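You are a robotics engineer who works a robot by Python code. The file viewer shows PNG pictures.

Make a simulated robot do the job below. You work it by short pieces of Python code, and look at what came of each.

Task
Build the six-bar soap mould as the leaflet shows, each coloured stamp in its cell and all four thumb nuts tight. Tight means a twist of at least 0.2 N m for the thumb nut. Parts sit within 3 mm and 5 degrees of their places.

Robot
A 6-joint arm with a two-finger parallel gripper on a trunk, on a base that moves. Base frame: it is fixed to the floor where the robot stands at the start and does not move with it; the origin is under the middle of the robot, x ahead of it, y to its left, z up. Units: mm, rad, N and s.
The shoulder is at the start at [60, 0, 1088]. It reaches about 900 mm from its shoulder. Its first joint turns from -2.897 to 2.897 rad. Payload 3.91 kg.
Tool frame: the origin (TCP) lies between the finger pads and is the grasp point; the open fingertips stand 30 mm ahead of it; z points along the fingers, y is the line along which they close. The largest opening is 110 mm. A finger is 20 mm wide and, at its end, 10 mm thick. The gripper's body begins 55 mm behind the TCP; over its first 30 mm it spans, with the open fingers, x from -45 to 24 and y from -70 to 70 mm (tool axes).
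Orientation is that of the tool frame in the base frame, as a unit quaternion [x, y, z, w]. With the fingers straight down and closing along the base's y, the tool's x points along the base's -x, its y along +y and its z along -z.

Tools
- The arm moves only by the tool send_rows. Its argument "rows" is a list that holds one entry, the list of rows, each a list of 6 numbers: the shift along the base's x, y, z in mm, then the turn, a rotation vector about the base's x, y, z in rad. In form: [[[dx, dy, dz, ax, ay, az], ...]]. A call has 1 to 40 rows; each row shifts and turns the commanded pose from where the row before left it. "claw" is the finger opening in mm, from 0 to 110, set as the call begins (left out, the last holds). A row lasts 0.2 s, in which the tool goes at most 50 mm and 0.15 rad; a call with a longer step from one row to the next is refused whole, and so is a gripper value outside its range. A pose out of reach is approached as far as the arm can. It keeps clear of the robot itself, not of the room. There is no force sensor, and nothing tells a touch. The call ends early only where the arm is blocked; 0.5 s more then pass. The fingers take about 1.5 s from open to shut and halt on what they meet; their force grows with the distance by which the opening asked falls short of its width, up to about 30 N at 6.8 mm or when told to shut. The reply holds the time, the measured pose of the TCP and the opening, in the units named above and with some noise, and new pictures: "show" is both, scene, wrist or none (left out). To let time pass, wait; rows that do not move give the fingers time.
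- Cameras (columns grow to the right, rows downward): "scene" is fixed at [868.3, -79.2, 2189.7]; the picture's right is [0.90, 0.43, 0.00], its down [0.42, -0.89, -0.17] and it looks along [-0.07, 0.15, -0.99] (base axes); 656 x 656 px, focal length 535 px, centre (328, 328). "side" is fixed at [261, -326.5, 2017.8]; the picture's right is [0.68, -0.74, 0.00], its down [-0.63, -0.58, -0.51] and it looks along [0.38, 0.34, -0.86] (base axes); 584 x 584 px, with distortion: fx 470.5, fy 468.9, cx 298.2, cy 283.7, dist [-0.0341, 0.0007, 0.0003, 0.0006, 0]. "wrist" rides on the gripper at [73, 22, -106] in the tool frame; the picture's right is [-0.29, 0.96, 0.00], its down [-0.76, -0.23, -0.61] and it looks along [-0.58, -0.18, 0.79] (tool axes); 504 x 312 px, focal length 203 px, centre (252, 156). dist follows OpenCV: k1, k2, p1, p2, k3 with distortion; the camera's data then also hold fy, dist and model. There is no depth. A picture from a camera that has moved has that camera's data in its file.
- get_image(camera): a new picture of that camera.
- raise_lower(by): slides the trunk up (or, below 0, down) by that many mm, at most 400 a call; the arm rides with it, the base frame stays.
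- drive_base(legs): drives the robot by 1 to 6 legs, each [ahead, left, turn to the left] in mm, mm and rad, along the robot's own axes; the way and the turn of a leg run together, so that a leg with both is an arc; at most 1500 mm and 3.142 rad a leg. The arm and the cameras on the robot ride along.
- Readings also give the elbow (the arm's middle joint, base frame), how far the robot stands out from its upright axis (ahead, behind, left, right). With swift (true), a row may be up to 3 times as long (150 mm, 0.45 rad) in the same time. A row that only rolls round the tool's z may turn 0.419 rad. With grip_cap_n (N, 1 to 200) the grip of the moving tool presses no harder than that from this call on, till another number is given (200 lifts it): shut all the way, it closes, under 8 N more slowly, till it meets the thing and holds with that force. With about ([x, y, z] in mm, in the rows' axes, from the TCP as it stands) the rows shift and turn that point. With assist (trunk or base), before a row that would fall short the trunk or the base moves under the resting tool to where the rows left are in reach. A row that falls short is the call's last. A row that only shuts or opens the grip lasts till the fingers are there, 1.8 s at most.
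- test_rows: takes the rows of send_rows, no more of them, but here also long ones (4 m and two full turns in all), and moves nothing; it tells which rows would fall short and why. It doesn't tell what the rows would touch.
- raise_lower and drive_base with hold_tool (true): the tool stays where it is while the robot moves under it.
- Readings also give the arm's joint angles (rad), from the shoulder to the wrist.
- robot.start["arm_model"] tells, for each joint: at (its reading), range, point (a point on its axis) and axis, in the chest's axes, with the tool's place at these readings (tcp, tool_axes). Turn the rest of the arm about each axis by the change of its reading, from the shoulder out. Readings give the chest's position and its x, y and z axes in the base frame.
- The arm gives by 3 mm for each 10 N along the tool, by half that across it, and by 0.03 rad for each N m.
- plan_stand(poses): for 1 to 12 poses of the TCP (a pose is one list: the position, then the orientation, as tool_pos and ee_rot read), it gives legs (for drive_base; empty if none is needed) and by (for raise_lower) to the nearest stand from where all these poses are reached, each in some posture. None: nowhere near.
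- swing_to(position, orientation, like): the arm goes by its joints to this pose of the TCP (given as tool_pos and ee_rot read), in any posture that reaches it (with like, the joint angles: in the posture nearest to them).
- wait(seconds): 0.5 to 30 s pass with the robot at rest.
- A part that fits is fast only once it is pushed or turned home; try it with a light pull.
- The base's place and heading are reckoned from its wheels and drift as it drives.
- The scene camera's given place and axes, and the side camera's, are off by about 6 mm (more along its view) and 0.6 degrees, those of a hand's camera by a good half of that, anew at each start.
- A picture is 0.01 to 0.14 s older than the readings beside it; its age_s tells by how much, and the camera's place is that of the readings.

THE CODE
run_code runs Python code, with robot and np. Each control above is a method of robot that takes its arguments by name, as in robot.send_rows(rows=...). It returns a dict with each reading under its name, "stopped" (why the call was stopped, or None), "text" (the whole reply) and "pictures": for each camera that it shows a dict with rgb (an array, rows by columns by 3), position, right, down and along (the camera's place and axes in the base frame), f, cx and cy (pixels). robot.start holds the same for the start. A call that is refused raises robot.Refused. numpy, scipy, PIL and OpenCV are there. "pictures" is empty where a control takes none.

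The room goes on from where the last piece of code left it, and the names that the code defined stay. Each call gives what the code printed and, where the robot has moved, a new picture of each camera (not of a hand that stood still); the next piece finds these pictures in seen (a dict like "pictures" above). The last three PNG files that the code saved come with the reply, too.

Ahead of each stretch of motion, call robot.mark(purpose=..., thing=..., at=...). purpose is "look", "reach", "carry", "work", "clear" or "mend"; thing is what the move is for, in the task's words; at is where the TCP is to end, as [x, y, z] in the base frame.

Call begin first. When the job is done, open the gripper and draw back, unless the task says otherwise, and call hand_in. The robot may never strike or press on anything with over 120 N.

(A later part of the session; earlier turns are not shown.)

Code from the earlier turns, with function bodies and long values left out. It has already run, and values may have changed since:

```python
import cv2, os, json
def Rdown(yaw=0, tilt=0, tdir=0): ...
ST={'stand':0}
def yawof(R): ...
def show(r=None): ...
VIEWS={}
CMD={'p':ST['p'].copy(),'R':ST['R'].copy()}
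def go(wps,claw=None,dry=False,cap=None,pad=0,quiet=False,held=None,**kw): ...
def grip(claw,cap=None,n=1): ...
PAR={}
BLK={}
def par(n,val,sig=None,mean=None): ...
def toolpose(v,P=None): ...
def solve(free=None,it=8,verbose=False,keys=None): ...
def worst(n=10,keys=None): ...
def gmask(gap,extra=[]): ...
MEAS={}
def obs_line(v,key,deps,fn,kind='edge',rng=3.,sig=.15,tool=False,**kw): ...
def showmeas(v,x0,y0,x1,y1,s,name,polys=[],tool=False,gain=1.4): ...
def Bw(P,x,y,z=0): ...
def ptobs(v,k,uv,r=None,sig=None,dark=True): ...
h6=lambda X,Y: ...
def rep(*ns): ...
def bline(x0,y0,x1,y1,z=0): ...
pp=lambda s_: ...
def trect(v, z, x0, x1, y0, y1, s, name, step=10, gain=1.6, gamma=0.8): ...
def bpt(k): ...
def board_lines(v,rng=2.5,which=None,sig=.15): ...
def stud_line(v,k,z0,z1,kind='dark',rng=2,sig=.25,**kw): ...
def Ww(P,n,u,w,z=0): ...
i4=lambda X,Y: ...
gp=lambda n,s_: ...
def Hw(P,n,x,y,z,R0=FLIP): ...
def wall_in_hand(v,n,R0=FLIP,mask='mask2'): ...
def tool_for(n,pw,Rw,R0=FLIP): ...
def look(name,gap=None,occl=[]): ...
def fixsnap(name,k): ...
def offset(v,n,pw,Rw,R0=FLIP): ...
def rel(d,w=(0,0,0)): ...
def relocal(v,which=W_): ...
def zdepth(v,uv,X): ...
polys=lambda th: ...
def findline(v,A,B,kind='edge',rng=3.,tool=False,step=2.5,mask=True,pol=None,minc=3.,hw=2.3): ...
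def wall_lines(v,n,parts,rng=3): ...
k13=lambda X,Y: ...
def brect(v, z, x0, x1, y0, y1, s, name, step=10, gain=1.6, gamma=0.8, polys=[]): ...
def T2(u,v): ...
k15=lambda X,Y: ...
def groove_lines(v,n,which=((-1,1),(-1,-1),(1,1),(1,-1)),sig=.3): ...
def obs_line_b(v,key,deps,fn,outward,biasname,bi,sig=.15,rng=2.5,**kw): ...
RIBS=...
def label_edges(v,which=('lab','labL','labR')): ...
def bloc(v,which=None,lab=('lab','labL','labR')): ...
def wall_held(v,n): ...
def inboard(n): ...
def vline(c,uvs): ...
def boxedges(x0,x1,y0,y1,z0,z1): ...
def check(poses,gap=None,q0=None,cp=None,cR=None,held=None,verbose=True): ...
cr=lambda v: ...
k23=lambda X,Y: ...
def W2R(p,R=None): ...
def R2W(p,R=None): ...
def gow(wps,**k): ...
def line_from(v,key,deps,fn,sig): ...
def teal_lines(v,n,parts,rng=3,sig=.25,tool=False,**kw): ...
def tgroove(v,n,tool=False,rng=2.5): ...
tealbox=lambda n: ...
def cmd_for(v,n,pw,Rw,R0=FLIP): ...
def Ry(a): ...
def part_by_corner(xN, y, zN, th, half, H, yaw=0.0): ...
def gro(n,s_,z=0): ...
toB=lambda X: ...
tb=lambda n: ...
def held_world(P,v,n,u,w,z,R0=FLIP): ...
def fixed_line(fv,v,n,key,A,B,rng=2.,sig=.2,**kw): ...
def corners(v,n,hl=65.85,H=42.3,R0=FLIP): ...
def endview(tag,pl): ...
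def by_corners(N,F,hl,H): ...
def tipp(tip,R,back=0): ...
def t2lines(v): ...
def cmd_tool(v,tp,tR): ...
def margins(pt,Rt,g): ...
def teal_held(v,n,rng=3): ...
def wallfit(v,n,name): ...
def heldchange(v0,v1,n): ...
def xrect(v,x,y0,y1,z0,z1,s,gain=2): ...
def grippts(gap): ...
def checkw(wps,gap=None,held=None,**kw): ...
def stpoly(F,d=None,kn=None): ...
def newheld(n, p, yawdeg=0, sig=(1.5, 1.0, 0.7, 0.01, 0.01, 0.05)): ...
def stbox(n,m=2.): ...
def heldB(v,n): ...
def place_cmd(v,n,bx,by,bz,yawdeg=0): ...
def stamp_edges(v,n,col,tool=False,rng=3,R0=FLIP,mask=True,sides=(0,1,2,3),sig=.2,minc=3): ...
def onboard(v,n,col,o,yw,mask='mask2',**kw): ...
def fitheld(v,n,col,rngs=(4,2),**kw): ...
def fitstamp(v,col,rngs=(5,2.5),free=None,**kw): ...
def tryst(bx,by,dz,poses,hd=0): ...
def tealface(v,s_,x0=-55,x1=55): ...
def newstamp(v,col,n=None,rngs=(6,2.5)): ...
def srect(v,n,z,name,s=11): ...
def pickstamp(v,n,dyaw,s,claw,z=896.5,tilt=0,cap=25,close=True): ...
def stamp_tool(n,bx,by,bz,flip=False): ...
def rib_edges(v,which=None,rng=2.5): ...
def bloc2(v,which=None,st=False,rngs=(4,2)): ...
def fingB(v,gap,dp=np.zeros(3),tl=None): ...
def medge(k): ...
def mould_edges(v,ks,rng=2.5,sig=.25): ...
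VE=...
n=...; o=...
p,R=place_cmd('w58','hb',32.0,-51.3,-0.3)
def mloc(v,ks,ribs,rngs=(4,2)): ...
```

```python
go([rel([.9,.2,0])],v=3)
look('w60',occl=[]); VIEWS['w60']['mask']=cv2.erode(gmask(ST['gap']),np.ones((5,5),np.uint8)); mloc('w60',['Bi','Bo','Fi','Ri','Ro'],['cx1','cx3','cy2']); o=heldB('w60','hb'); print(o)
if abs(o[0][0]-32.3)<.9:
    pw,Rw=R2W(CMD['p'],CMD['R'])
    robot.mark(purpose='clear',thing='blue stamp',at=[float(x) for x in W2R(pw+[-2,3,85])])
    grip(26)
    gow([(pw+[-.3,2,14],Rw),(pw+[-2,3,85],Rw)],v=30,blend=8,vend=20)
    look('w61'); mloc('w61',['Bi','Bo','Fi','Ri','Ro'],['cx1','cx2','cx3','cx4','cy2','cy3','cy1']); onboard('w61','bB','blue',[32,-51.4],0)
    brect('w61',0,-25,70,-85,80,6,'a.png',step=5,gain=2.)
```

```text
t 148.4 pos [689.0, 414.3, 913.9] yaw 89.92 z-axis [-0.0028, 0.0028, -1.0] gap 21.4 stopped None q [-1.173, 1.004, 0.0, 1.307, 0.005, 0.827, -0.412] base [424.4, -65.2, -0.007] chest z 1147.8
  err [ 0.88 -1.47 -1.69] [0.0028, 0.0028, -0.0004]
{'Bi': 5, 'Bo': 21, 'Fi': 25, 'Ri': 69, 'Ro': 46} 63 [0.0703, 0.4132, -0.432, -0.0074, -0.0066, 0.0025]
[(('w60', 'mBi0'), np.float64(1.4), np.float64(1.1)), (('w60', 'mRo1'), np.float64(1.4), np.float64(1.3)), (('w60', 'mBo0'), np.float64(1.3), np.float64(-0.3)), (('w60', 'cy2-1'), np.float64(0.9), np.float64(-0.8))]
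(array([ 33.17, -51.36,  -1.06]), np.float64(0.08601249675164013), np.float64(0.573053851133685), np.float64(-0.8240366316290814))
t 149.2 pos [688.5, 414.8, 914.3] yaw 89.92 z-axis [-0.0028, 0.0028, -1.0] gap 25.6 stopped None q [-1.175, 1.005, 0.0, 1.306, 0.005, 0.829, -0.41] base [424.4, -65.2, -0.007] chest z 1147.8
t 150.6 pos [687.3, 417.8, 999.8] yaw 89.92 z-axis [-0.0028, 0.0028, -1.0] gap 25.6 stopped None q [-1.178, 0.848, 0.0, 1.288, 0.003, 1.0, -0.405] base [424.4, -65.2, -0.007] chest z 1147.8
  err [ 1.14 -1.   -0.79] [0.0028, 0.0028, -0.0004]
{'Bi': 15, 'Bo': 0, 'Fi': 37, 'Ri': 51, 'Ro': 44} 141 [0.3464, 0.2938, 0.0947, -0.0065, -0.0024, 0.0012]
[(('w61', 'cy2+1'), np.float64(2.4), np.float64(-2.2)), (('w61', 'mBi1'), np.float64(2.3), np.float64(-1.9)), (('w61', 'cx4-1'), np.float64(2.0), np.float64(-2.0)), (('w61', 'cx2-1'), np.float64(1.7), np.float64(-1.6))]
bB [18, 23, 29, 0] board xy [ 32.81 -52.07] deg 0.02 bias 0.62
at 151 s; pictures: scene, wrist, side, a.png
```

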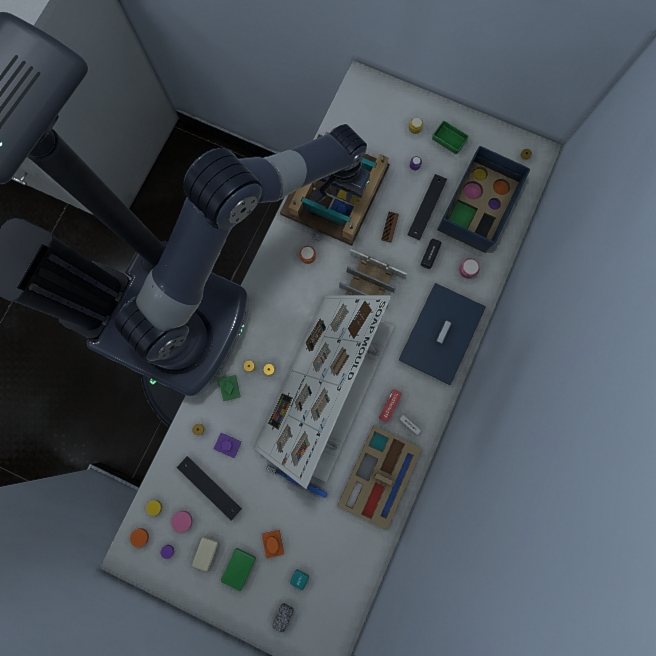

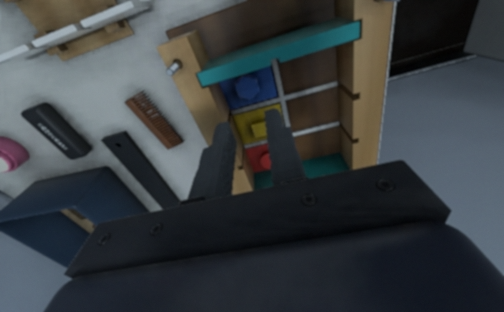

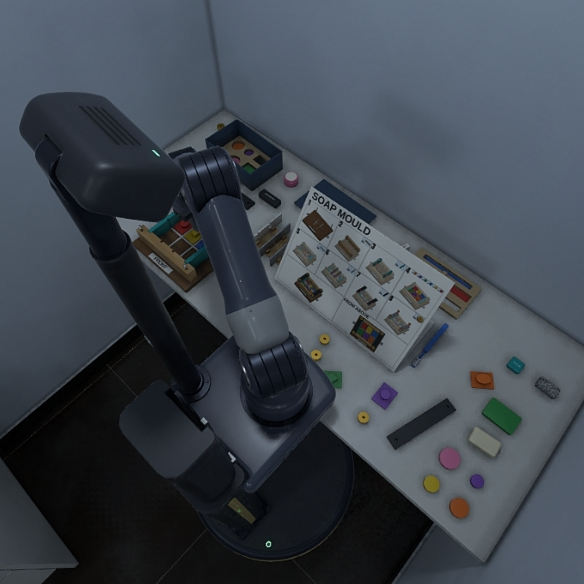

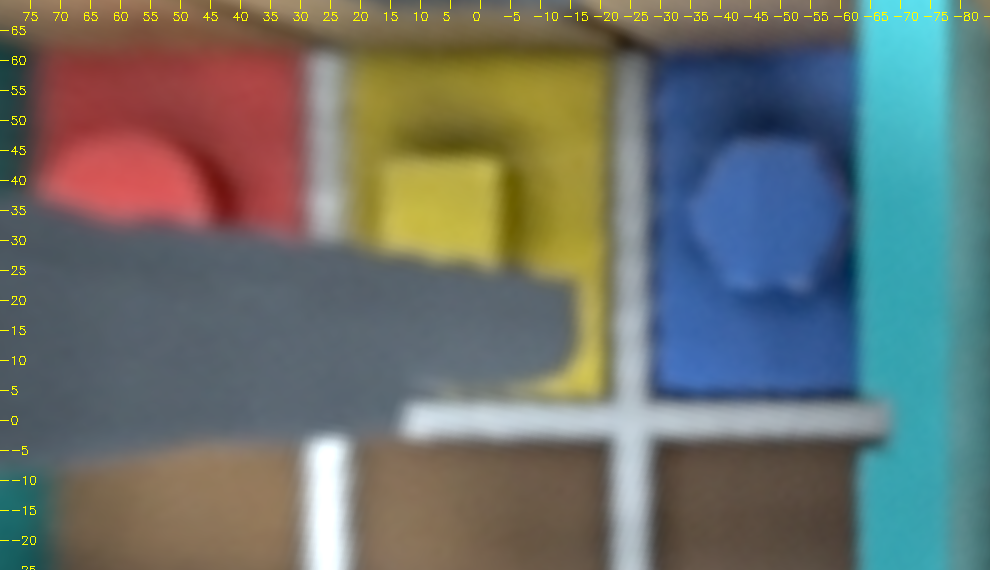

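```python
c=PAR['orange']; yw=np.degrees(c[3]); g=c[:3].copy(); g[2]=897
pw,Rw=R2W(CMD['p'],CMD['R'])
wps=[(pw+[5,-30,40],Rdown(85)),([745,-60,1075],Rdown(10)),([780,-310,1050],Rdown(-35)),([g[0]-12,g[1]+10,985],Rdown(yw)),([g[0],g[1],950],Rdown(yw))]
m,qs=checkw(wps,gap=40,blend=80,v=45)
if m[:,1:3].min()>35:
    robot.mark(purpose='reach',thing='orange stamp',at=[float(x) for x in W2R(g)])
    gow(wps,claw=40,blend=80,v=45)
    look('w62'); n=newstamp('w62','orange'); srect('w62',n,11.7,'a.png')
```

```text
n 27 ikerr 0.0 arm-leaf 92 grip-leaf 46 back 204 left 386 zmin 919.3 
 q min [-1.17  0.14  0.    1.29  0.    0.86 -0.38] 
 q max [0.7  0.94 0.   2.12 0.   1.03 0.21] end [0.7  0.94 0.   1.29 0.   0.9  0.21]
t 157.0 pos [878.2, -406.5, 949.4] yaw -52.62 z-axis [0.0, 0.0, -1.0] gap 40.6 stopped None q [0.702, 0.942, 0.0, 1.295, 0.0, 0.904, 0.206] base [424.4, -65.2, -0.007] chest z 1147.5
  err [ 1.01 -2.24 -0.6 ] [0.0, 0.0, 0.0045]
orangeP [21, 27, 27, 33] [ 880.81 -401.76  861.09] deg -52.15 bias 0.20 shift [-1.07 -1.33]
at 157 s; pictures: scene, wrist, side, a.png
```

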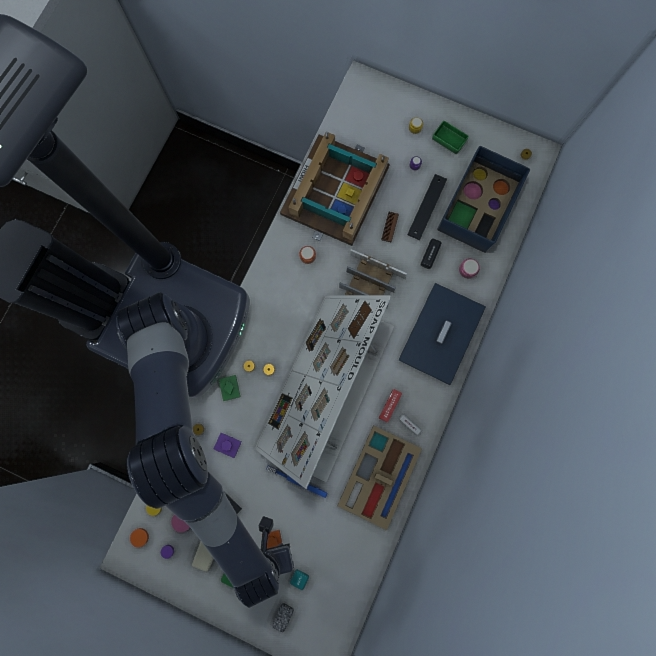

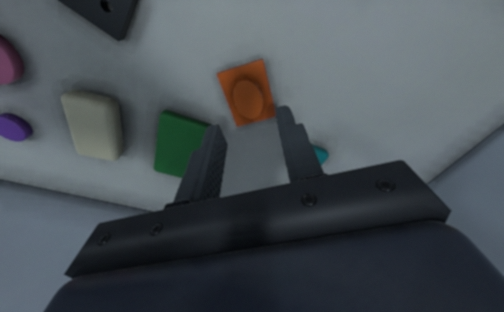

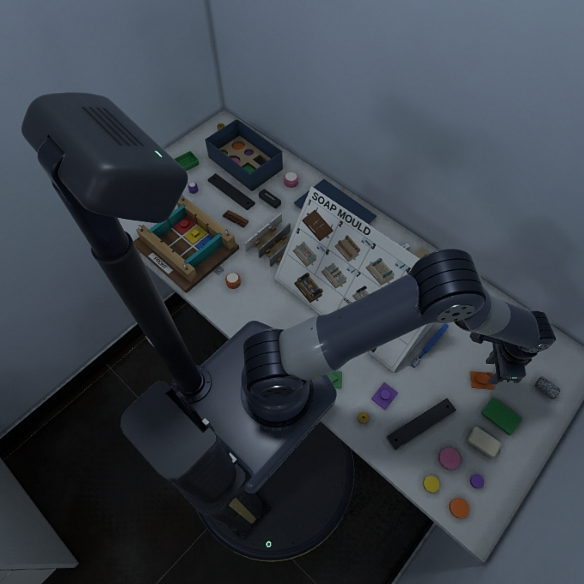

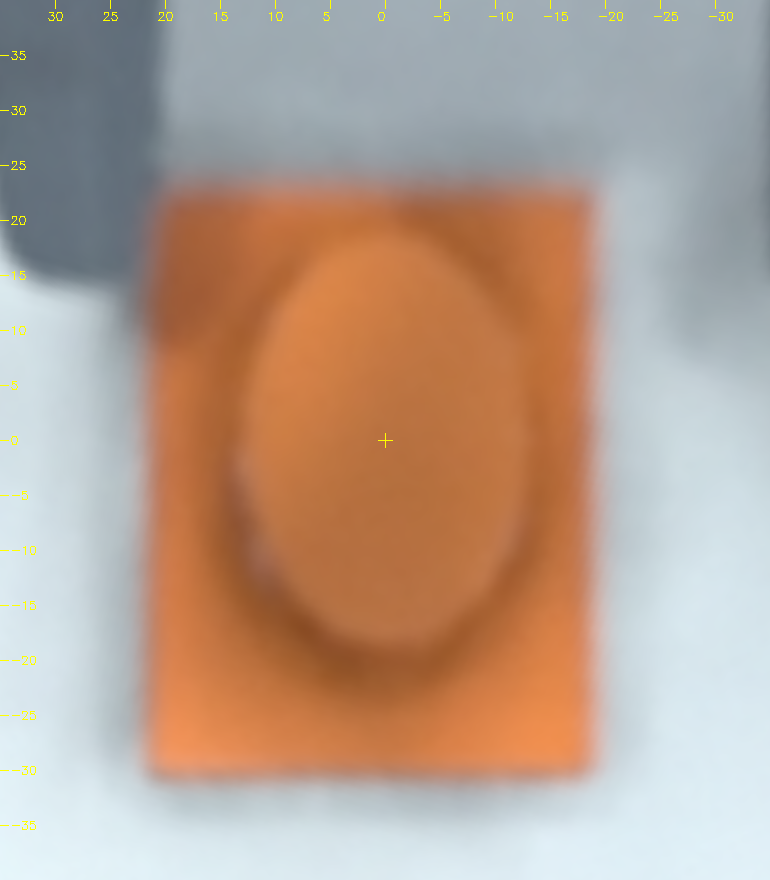

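```python
pickstamp('w62','orangeP',0,0,36)
look('w63'); newheld('ho',[0,0,35.5],0,sig=(2,1,.5,.01,.01,.1)); fitheld('w63','ho','orange')
showmeas('w63',170,40,330,180,6,'a.png',stpoly(lambda u,w,z:Hw(PAR,'ho',u,w,z)),tool=True)
```

```text
cmd [ 875.18 -402.94  897.22] -53.107561167751264
t 158.1 pos [877.8, -402.2, 896.0] yaw -53.13 z-axis [-0.0009, -0.0018, -1.0] gap 35.6 stopped None q [0.698, 1.042, 0.0, 1.299, -0.002, 0.801, 0.218] base [424.4, -65.2, -0.007] chest z 1147.5
  err [ 2.62  0.74 -0.86] [-0.0018, 0.0009, -0.0004]
t 159.1 pos [877.3, -401.9, 896.1] yaw -53.23 z-axis [-0.0018, -0.008, -1.0] gap 24.7 stopped None q [0.696, 1.04, 0.0, 1.307, -0.009, 0.791, 0.225] base [424.4, -65.2, -0.007] chest z 1147.6
held [14, 34, 11, 9] [-2.45 -0.01 35.34] [ 0.08  0.21 -0.2 ] bias 0.42
at 159 s; pictures: scene, wrist, side, a.png
```

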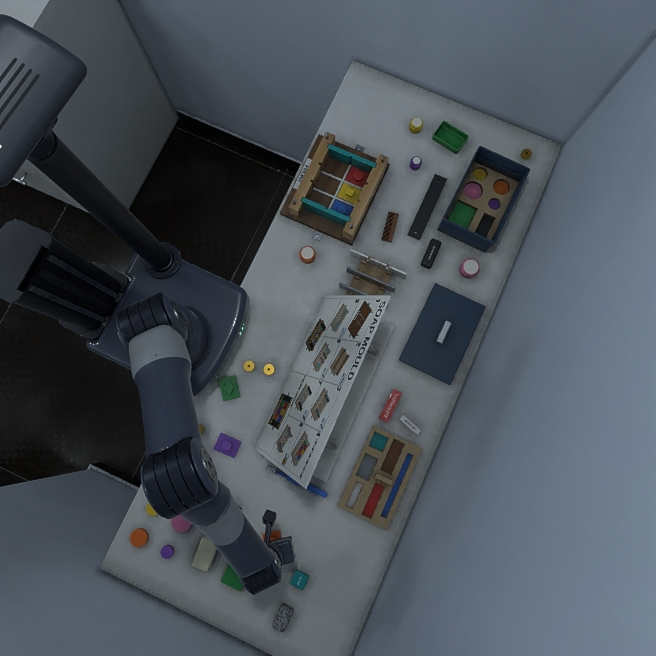

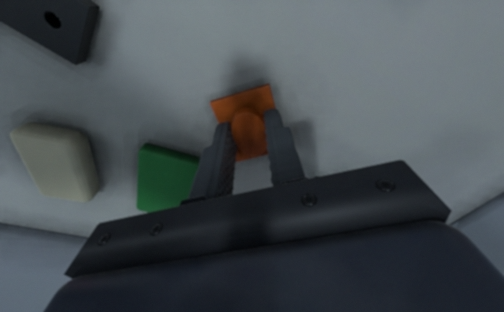

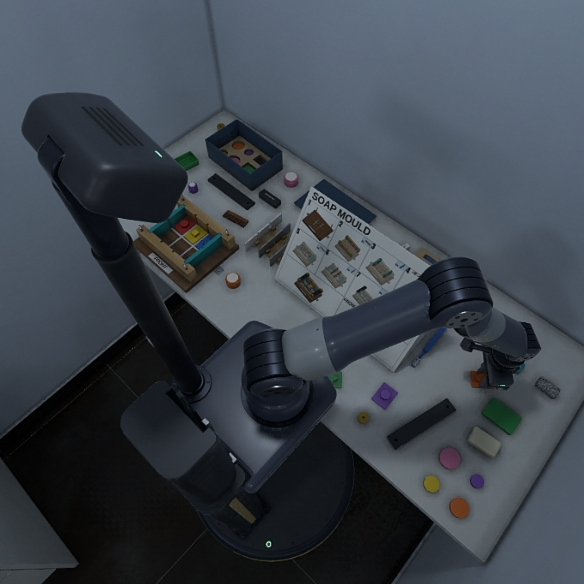

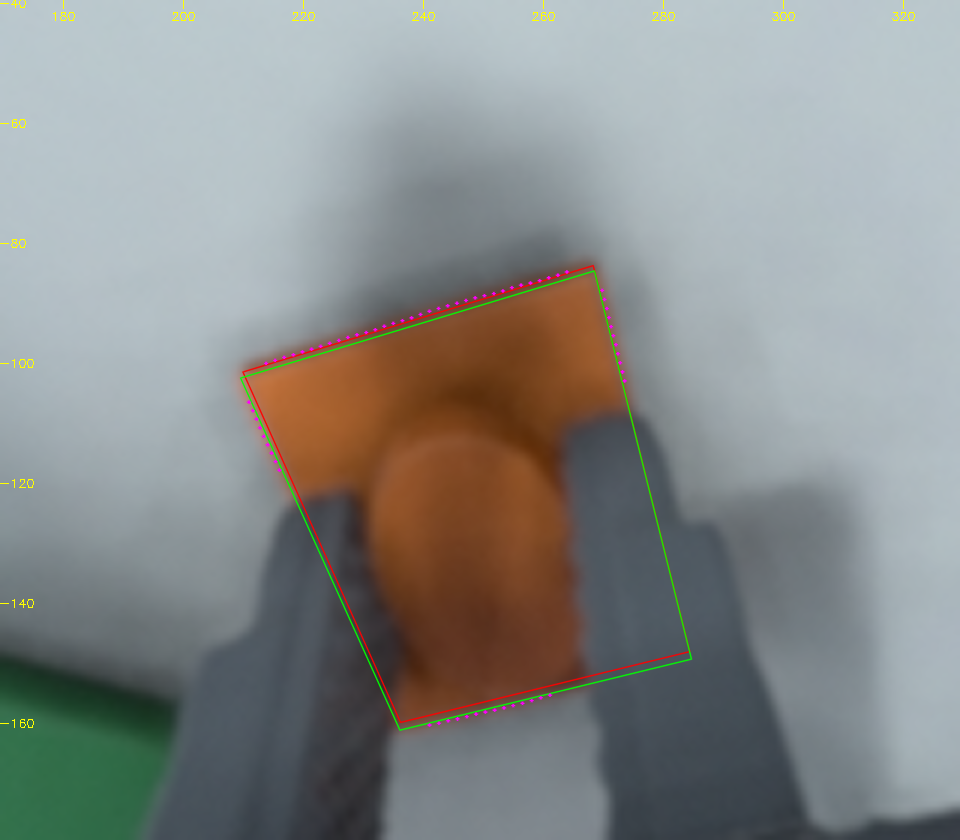

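```python
tp,tR=stamp_tool('ho',-32.1,-43.5,0); yw=yawof(tR); print(tp,yw)
hp,_=stamp_tool('ho',-27.5,-39,7); hp=hp-np.array([1.2,-1,0])
pw,Rw=R2W(CMD['p'],CMD['R'])
wps=[(pw+[-3,3,75],Rw),([775,-310,1050],Rdown(-35)),([745,-60,1075],Rdown(-10)),([655,330,1050],Rdown(yw)),(hp+[0,0,105],Rdown(yw)),(hp+[0,0,45],Rdown(yw))]
m,qs=checkw(wps,gap=26,blend=70,held=stbox('ho'),v=45)
if m[:,1:3].min()>35:
    robot.mark(purpose='carry',thing='orange stamp',at=[float(x) for x in W2R(tp)])
    gow(wps,blend=70,v=45,vend=16,quiet=True); show(); print(ST['p']-CMD['p'])
    if np.abs(ST['p']-CMD['p'])[:2].max()<2.8:
        gow([(hp,Rdown(yw))],v=20)
    look('w64',occl=[stbox('ho')])
    mloc('w64',['Fi','Fo','Ri','Ro','Li'],['cx1','cx2','cy2','cy3','cx4']); fitheld('w64','ho','orange',sides=(0,2,3)); print(heldB('w64','ho'),fingB('w64',26))
    showmeas('w64',0,0,504,220,3,'a.png',[[Bw(PAR,-60,s_*25.5),Bw(PAR,60,s_*25.5)] for s_ in(1,-1)]+[[Bw(PAR,0,-73),Bw(PAR,0,73)]]+stpoly(lambda u,w,z:held_world(PAR,'w64','ho',u,w,z)))
```

```text
[616.11 424.24 914.42] 0.31742949627679473
n 27 ikerr 0.0 arm-leaf 96 grip-leaf 35 back 206 left 358 zmin 874.3 
 q min [-1.3   0.13  0.    1.31 -0.    0.82 -0.06] 
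 q max [0.7  1.01 0.   2.13 0.   1.02 1.3 ] end [-1.3   0.89  0.    1.33 -0.    0.92  1.3 ]
t 164.8 pos [625.6, 430.8, 965.1] yaw -0.23 z-axis [0.004, 0.002, -1.0] gap 24.7 stopped None q [-1.3, 0.892, 0.0, 1.337, -0.003, 0.908, 1.297] base [424.4, -65.2, -0.007] chest z 1147.2
[ 0.88  1.77 -1.32]
t 166.7 pos [627.5, 430.0, 917.6] yaw -0.23 z-axis [0.004, 0.002, -1.0] gap 24.7 stopped None q [-1.299, 0.981, 0.0, 1.339, -0.003, 0.817, 1.295] base [424.4, -65.2, -0.007] chest z 1147.2
  err [ 2.78  0.97 -3.82] [0.002, -0.004, 0.0024]
{'Fi': 51, 'Fo': 43, 'Ri': 14, 'Ro': 6, 'Li': 49} 113 [0.3949, -0.679, -0.247, -0.0044, -0.0058, -0.0117]
[(('w64', 'mRo0'), np.float64(4.0), np.float64(1.6)), (('w64', 'mFi1'), np.float64(2.7), np.float64(-2.7)), (('w64', 'cx2+1'), np.float64(2.0), np.float64(2.0)), (('w64', 'mFo0'), np.float64(1.4), np.float64(1.3))]
held [14, 3, 0] [-2.35  0.14 35.2 ] [-0.04  0.49 -0.36] bias 1.31
(array([-27.5 , -37.04,   3.73]), np.float64(-0.4169940369414205), np.float64(-0.01226478657941085), np.float64(-0.13931826229132901)) [-40.6 -19.6 -64.7  -9.4]
at 167 s; pictures: scene, wrist, side, a.png
```

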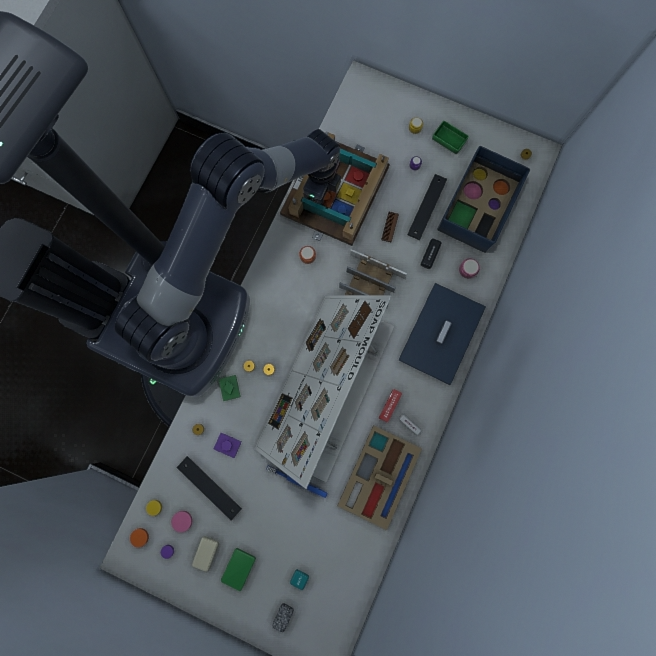

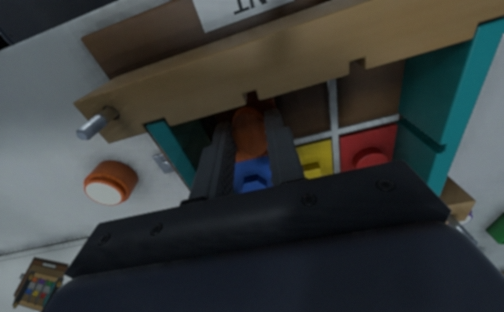

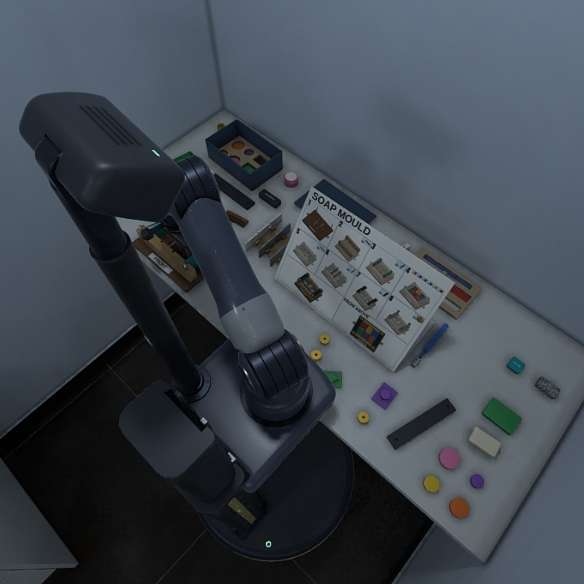

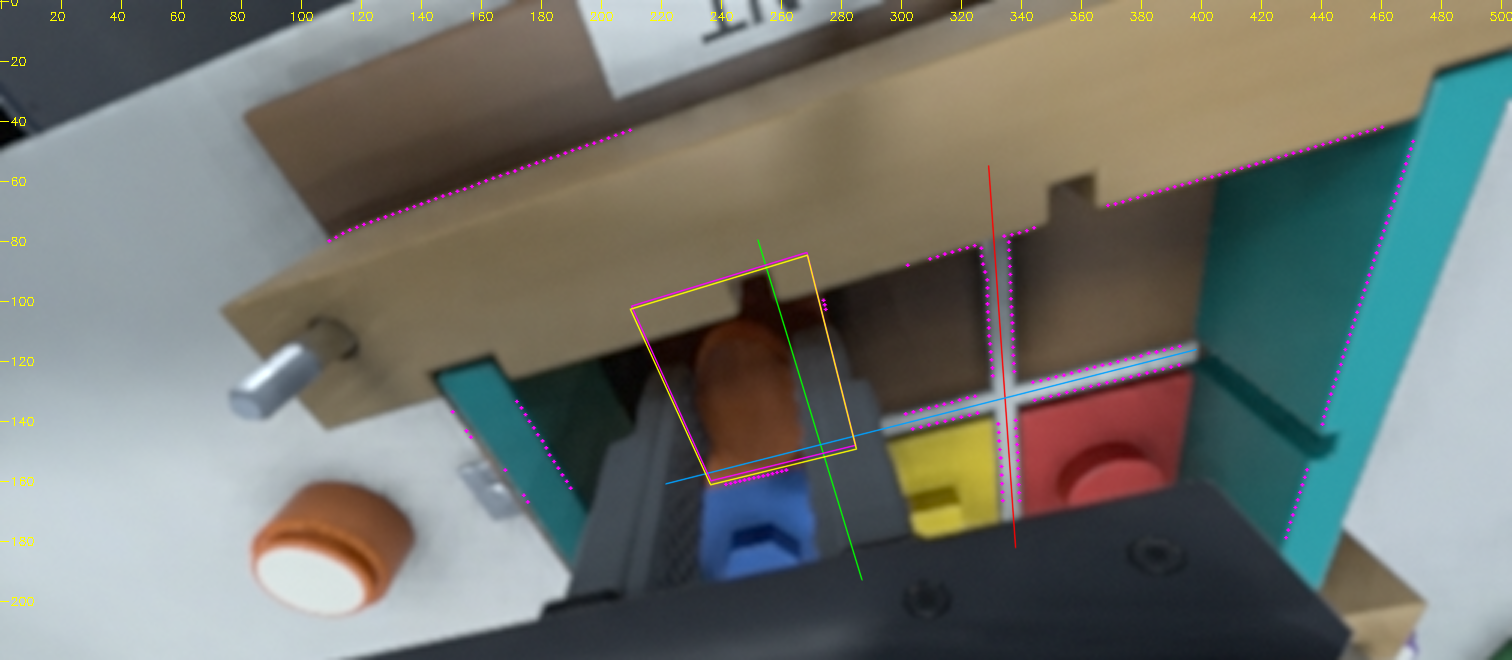

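```python
def dropv(v,pre=''):
    for k in [k for k in BLK if k[0]==v and k[1].startswith(pre)]: BLK.pop(k); MEAS.pop(k,None)
dropv('w64'); PAR['dv_w64'][:]=0; solve(free=['ho','b_w63ho'])
RIBS['cx1s']=(0,1,-35,-8)
mloc('w64',['Fi','Ri','Li'],['cx1s','cx2','cy2','cy3']); print(heldB('w64','ho'),fingB('w64',26))
showmeas('w64',120,0,504,220,4,'a.png',[list(fn(PAR)) for k in['Fi','Fo','Ri','Ro','Li'] for fn in medge(k)]+stpoly(lambda u,w,z:held_world(PAR,'w64','ho',u,w,z)))
```

```text
{'Fi': 78, 'Ri': 15, 'Li': 50} 105 [1.6632, -0.7699, -0.62, -0.0032, -0.0009, -0.0007]
[(('w64', 'cx2-1'), np.float64(2.1), np.float64(-2.1)), (('w64', 'mRi0'), np.float64(1.0), np.float64(0.9)), (('w64', 'cx1s+1'), np.float64(0.8), np.float64(-0.7)), (('w64', 'cx1s-1'), np.float64(0.6), np.float64(0.1))]
(array([-26.31, -37.2 ,   3.21]), np.float64(0.05932478857876867), np.float64(-0.015024004663423237), np.float64(-0.18889686169302325)) [-39.  -18.7 -64.7  -9.6]
at 167 s; pictures: a.png
```

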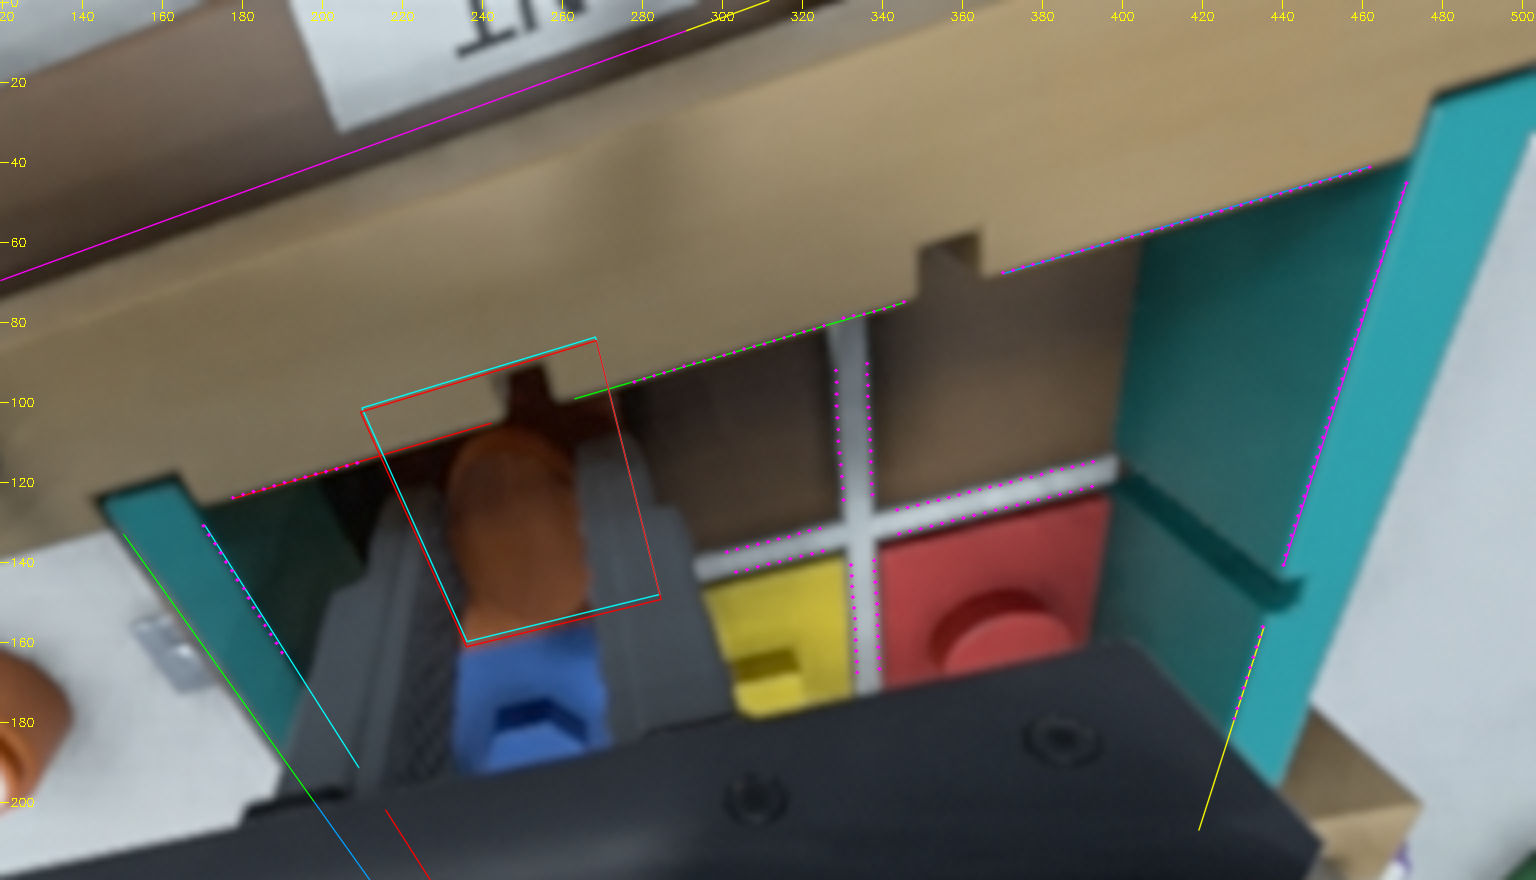

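```python
p,R=place_cmd('w64','ho',-31.7,-43.0,0.3); print(p-CMD['p'])
go([(p+[0,0,2.0],R),(p,R)],v=3.5,blend=1)
look('w65',occl=[stbox('ho')]); mloc('w65',['Fi','Ri','Li'],['cx1s','cx2','cy2','cy3']); print(heldB('w65','ho'),fingB('w65',26))
showmeas('w65',120,0,504,220,4,'a.png',[list(fn(PAR)) for k in['Fi','Ri','Ro','Li'] for fn in medge(k)]+stpoly(lambda u,w,z:held_world(PAR,'w65','ho',u,w,z)))
```

```text
[-5.41 -5.78 -2.91]
t 167.8 pos [619.9, 423.7, 916.8] yaw -0.23 z-axis [0.004, 0.002, -1.0] gap 24.7 stopped None q [-1.306, 0.97, 0.0, 1.37, -0.003, 0.798, 1.302] base [424.4, -65.2, -0.007] chest z 1147.2
  err [ 0.59  0.45 -1.71] [0.002, -0.004, 0.0035]
{'Fi': 77, 'Ri': 7, 'Li': 50} 103 [0.5287, -0.5904, 0.0289, -0.0037, -0.0001, -0.001]
[(('w65', 'cx2-1'), np.float64(3.3), np.float64(-3.3)), (('w65', 'cx1s+1'), np.float64(1.4), np.float64(-1.2)), (('w65', 'mRi0'), np.float64(1.3), np.float64(1.3)), (('w65', 'cx1s-1'), np.float64(1.3), np.float64(0.7))]
(array([-31.92, -43.68,   2.06]), np.float64(0.08298421210437809), np.float64(-0.05337116446517786), np.float64(-0.20614388918037274)) [-44.5 -24.3 -71.1 -16. ]
at 168 s; pictures: scene, wrist, side, a.png
```

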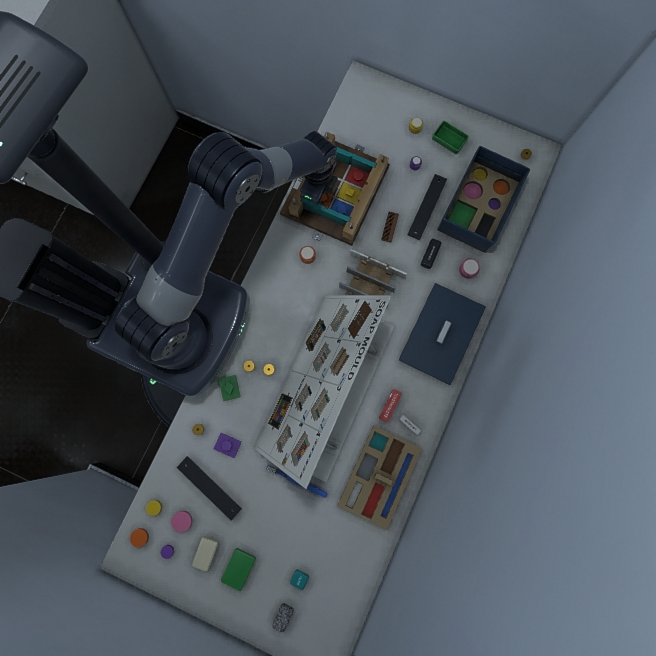

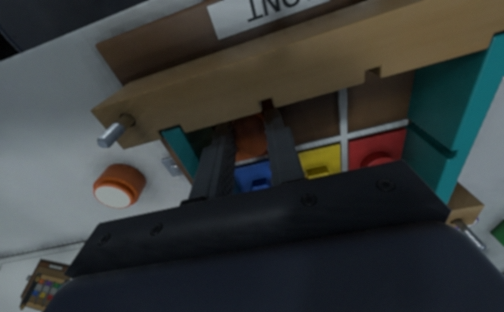

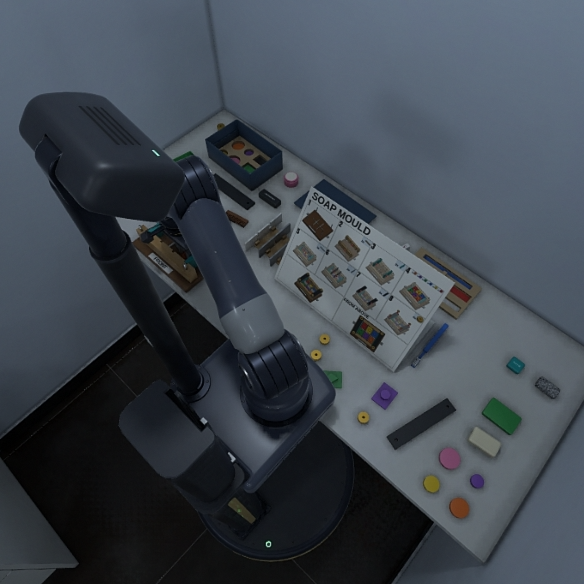

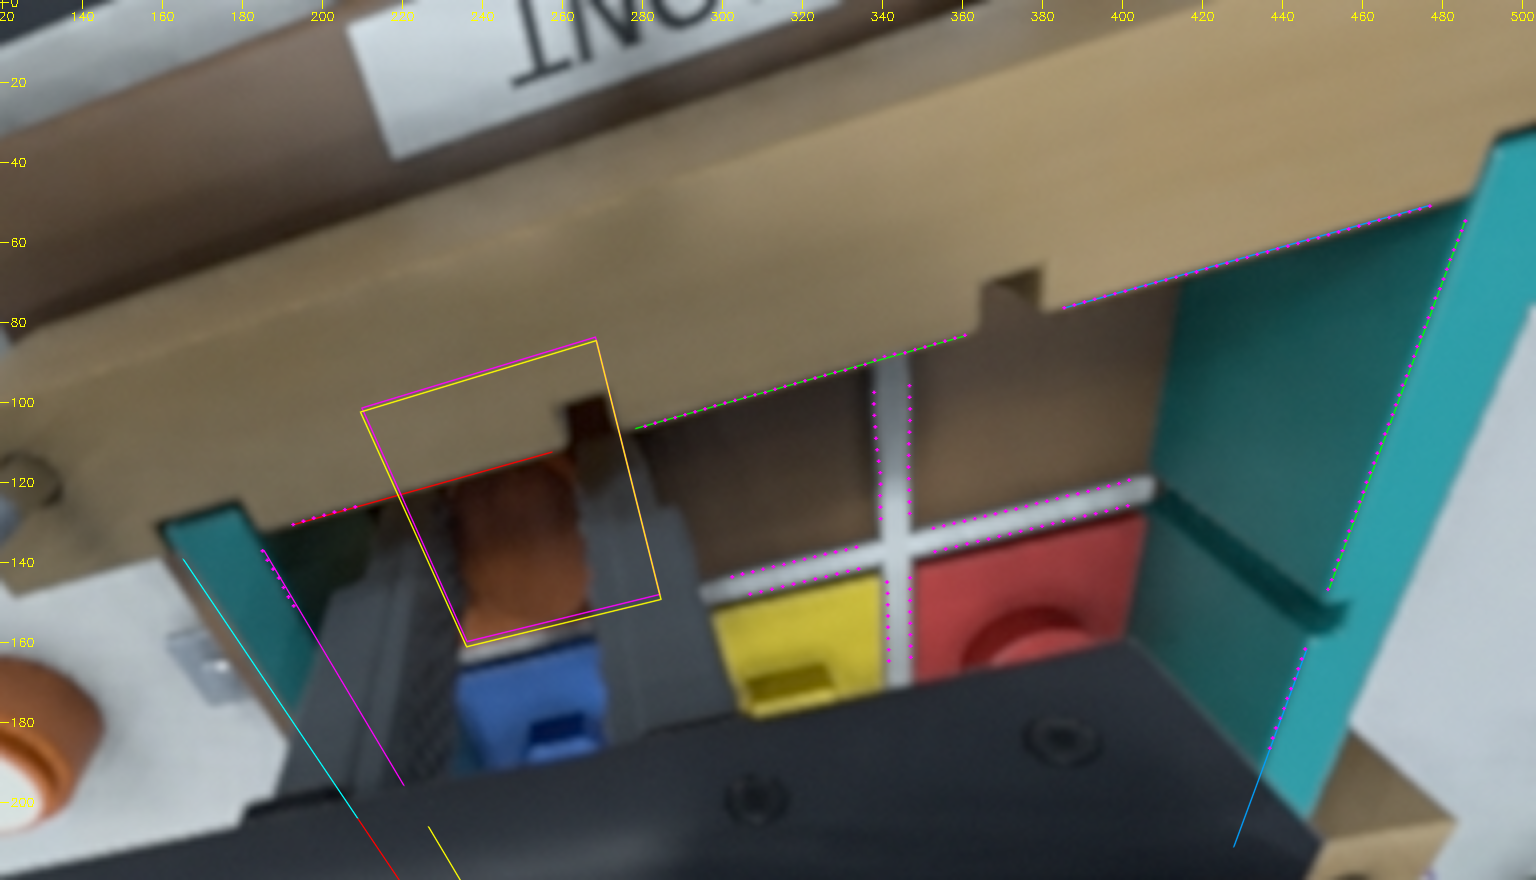

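```python
go([rel([-.3,.2,-2.3])],v=3)
look('w66',occl=[stbox('ho')]); mloc('w66',['Fi','Ri','Li'],['cx1s','cy2','cy3']); o=heldB('w66','ho'); print(o,fingB('w66',26))
if abs(o[0][0]+32.2)<.9 and o[0][2]<1.2 and o[0][1]>-44.2:
    pw,Rw=R2W(CMD['p'],CMD['R'])
    robot.mark(purpose='clear',thing='orange stamp',at=[float(x) for x in W2R(pw+[0,3,95])])
    grip(29)
    gow([(pw+[0,0.3,16],Rw),(pw+[0,3,95],Rw)],v=30,blend=6)
    look('w67'); mloc('w67',['Fi','Ri','Ro','Li'],['cx1','cx2','cx3','cx4','cy2','cy3','cy1']); onboard('w67','oB','orange',[-32,-43.5],0,sides=(0,2,3))
    brect('w67',0,-70,70,-85,80,6,'a.png',step=5,gain=2.)
```

```text
t 168.4 pos [620.1, 423.8, 916.5] yaw -0.46 z-axis [0.006, 0.006, -1.0] gap 24.7 stopped None q [-1.306, 0.97, 0.0, 1.372, -0.005, 0.792, 1.304] base [424.4, -65.2, -0.007] chest z 1147.3
  err [1.09 0.35 0.29] [0.006, -0.006, -0.0005]
{'Fi': 77, 'Ri': 8, 'Li': 50} 86 [1.1536, -0.0501, -0.5477, -0.0014, -0.0003, 0.0004]
[(('w66', 'cx1s-1'), np.float64(1.4), np.float64(-0.2)), (('w66', 'cx1s+1'), np.float64(1.2), np.float64(-1.1)), (('w66', 'mRi0'), np.float64(1.1), np.float64(1.0)), (('w66', 'mLi1'), np.float64(0.4), np.float64(0.3))]
(array([-31.46, -43.39,   1.65]), np.float64(0.12905663953194937), np.float64(0.0945740232739905), np.float64(-0.032454404194386624)) [-44.2 -23.9 -70.9 -15.9]
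at 168 s; pictures: scene, wrist, side
```

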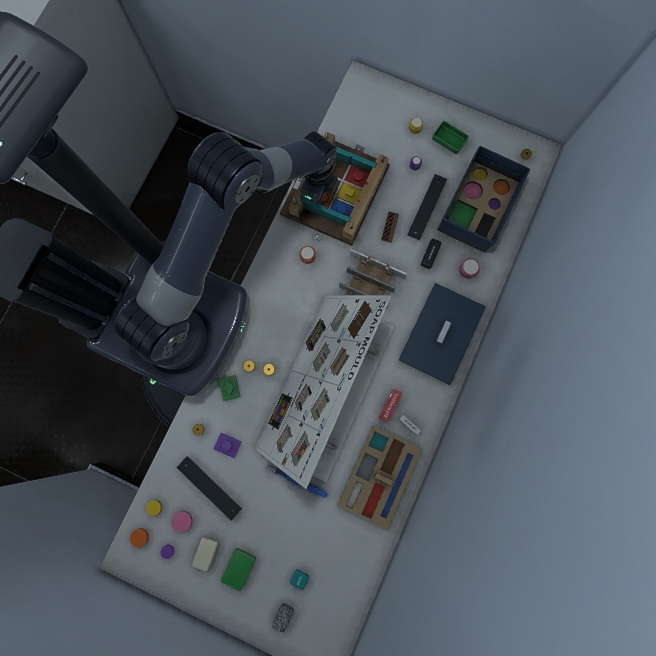

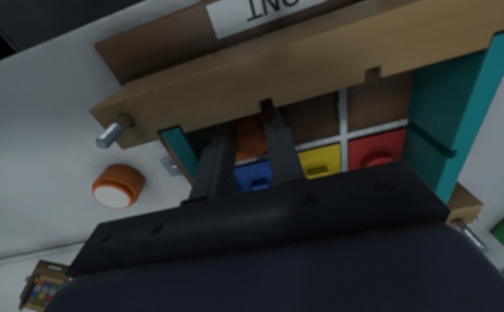

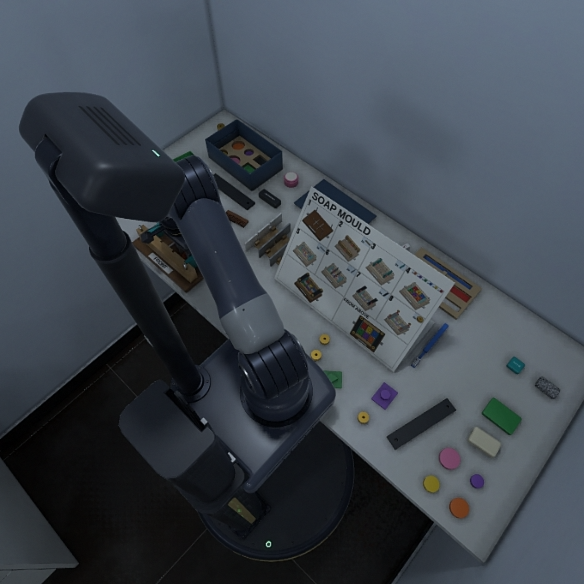

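```python
go([rel([-.6,0,-1.8])],v=3)
look('w66',occl=[stbox('ho')]); dropv('w66'); mloc('w66',['Fi','Ri','Li'],['cx1s','cy2','cy3']); o=heldB('w66','ho'); print(o,fingB('w66',26)); print(PAR['rib'])
if abs(o[0][0]+32.2)<.9 and o[0][2]<1.0 and o[0][1]>-44.3:
    pw,Rw=R2W(CMD['p'],CMD['R'])
    robot.mark(purpose='clear',thing='orange stamp',at=[float(x) for x in W2R(pw+[0,3,95])])
    grip(29)
    gow([(pw+[0,0.3,16],Rw),(pw+[0,3,95],Rw)],v=30,blend=6)
    look('w67'); mloc('w67',['Fi','Ri','Ro','Li'],['cx1','cx2','cx3','cx4','cy2','cy3','cy1']); onboard('w67','oB','orange',[-32,-43.5],0,sides=(0,2,3))
    brect('w67',0,-70,70,-85,80,6,'a.png',step=5,gain=2.)
```

```text
t 168.9 pos [620.0, 423.7, 916.3] yaw -0.23 z-axis [0.006, 0.008, -1.0] gap 24.7 stopped None q [-1.307, 0.97, 0.0, 1.374, -0.005, 0.787, 1.306] base [424.5, -65.2, -0.007] chest z 1147.4
  err [1.59 0.25 1.89] [0.008, -0.006, 0.0035]
{'Fi': 78, 'Ri': 8, 'Li': 50} 86 [1.1688, 1.0582, -1.7927, -0.0027, 0.0007, 0.0006]
[(('w66', 'cx1s-1'), np.float64(1.1), np.float64(-0.3)), (('w66', 'mRi0'), np.float64(1.1), np.float64(1.1)), (('w66', 'cx1s+1'), np.float64(0.9), np.float64(-0.8)), (('w66', 'cy2+1'), np.float64(0.5), np.float64(-0.5))]
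(array([-31.45, -43.39,   1.37]), np.float64(0.17545173086538604), np.float64(0.1284084628663337), np.float64(0.2993248748625613)) [-44.2 -23.9 -71.2 -16.1]
[2.28 0.33 0.44]
at 169 s; pictures: scene, wrist, side
```

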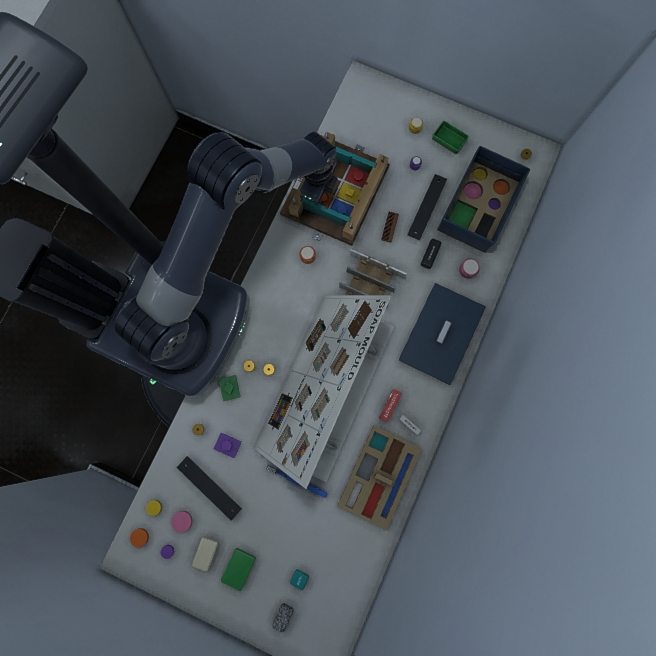

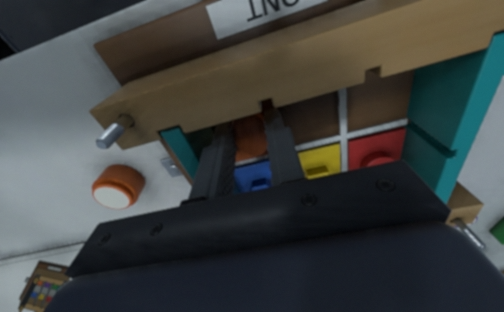

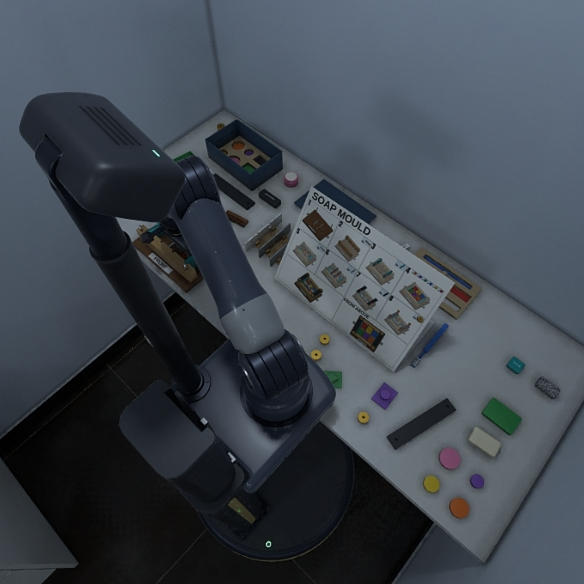

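```python
print(toolpose('w63')[0],toolpose('w62')[0],toolpose('w57')[0],toolpose('w51')[0])
robot.mark(purpose='clear',thing='orange stamp',at=[float(x) for x in CMD['p']+[0,3,97]])
go([rel([0,0,2.6])],v=4)
pw,Rw=R2W(CMD['p'],CMD['R'])
grip(29)
gow([(pw+[0.5,0.3,16],Rw),(pw+[0,3,95],Rw)],v=30,blend=6)
look('w67'); mloc('w67',['Fi','Ri','Ro','Li'],['cx1','cx2','cx3','cx4','cy2','cy3','cy1']); onboard('w67','oB','orange',[-32,-43.5],0,sides=(0,2,3))
brect('w67',0,-70,70,-85,80,6,'a.png',step=5,gain=2.)
```

```text
[ 880.24 -398.7   895.74] [ 882.83 -403.06  949.28] [1069.99   61.78  893.76] [1052.61 -390.37  894.5 ]
t 169.4 pos [619.4, 423.7, 916.4] yaw -0.34 z-axis [0.006, 0.006, -1.0] gap 24.7 stopped None q [-1.307, 0.969, 0.0, 1.374, -0.005, 0.789, 1.306] base [424.5, -65.2, -0.007] chest z 1147.2
  err [ 0.99  0.25 -0.61] [0.006, -0.006, 0.0015]
t 169.9 pos [619.3, 422.5, 915.7] yaw -0.35 z-axis [0.008, 0.008, -0.9999] gap 28.8 stopped None q [-1.309, 0.97, 0.0, 1.375, -0.005, 0.785, 1.307] base [424.4, -65.2, -0.005] chest z 1147.2
t 171.6 pos [620.8, 426.0, 1011.2] yaw -0.34 z-axis [0.004, 0.006, -1.0] gap 28.7 stopped None q [-1.309, 0.794, 0.0, 1.347, -0.005, 0.993, 1.306] base [424.4, -65.2, -0.007] chest z 1147.2
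  err [ 2.35 -0.45 -0.81] [0.006, -0.004, 0.0015]
{'Fi': 54, 'Ri': 23, 'Ro': 15, 'Li': 40} 124 [0.8417, 0.7403, -1.5172, -0.0036, -0.0017, -0.0022]
[(('w67', 'cx3+1'), np.float64(10.6), np.float64(-10.6)), (('w67', 'cx2-1'), np.float64(2.0), np.float64(-2.0)), (('w67', 'cy2+1'), np.float64(1.7), np.float64(-1.7)), (('w67', 'cy1-1'), np.float64(1.5), np.float64(1.4))]
oB [19, 24, 11] board xy [-32.39 -42.76] deg -0.38 bias 0.58
at 172 s; pictures: scene, wrist, side, a.png
```

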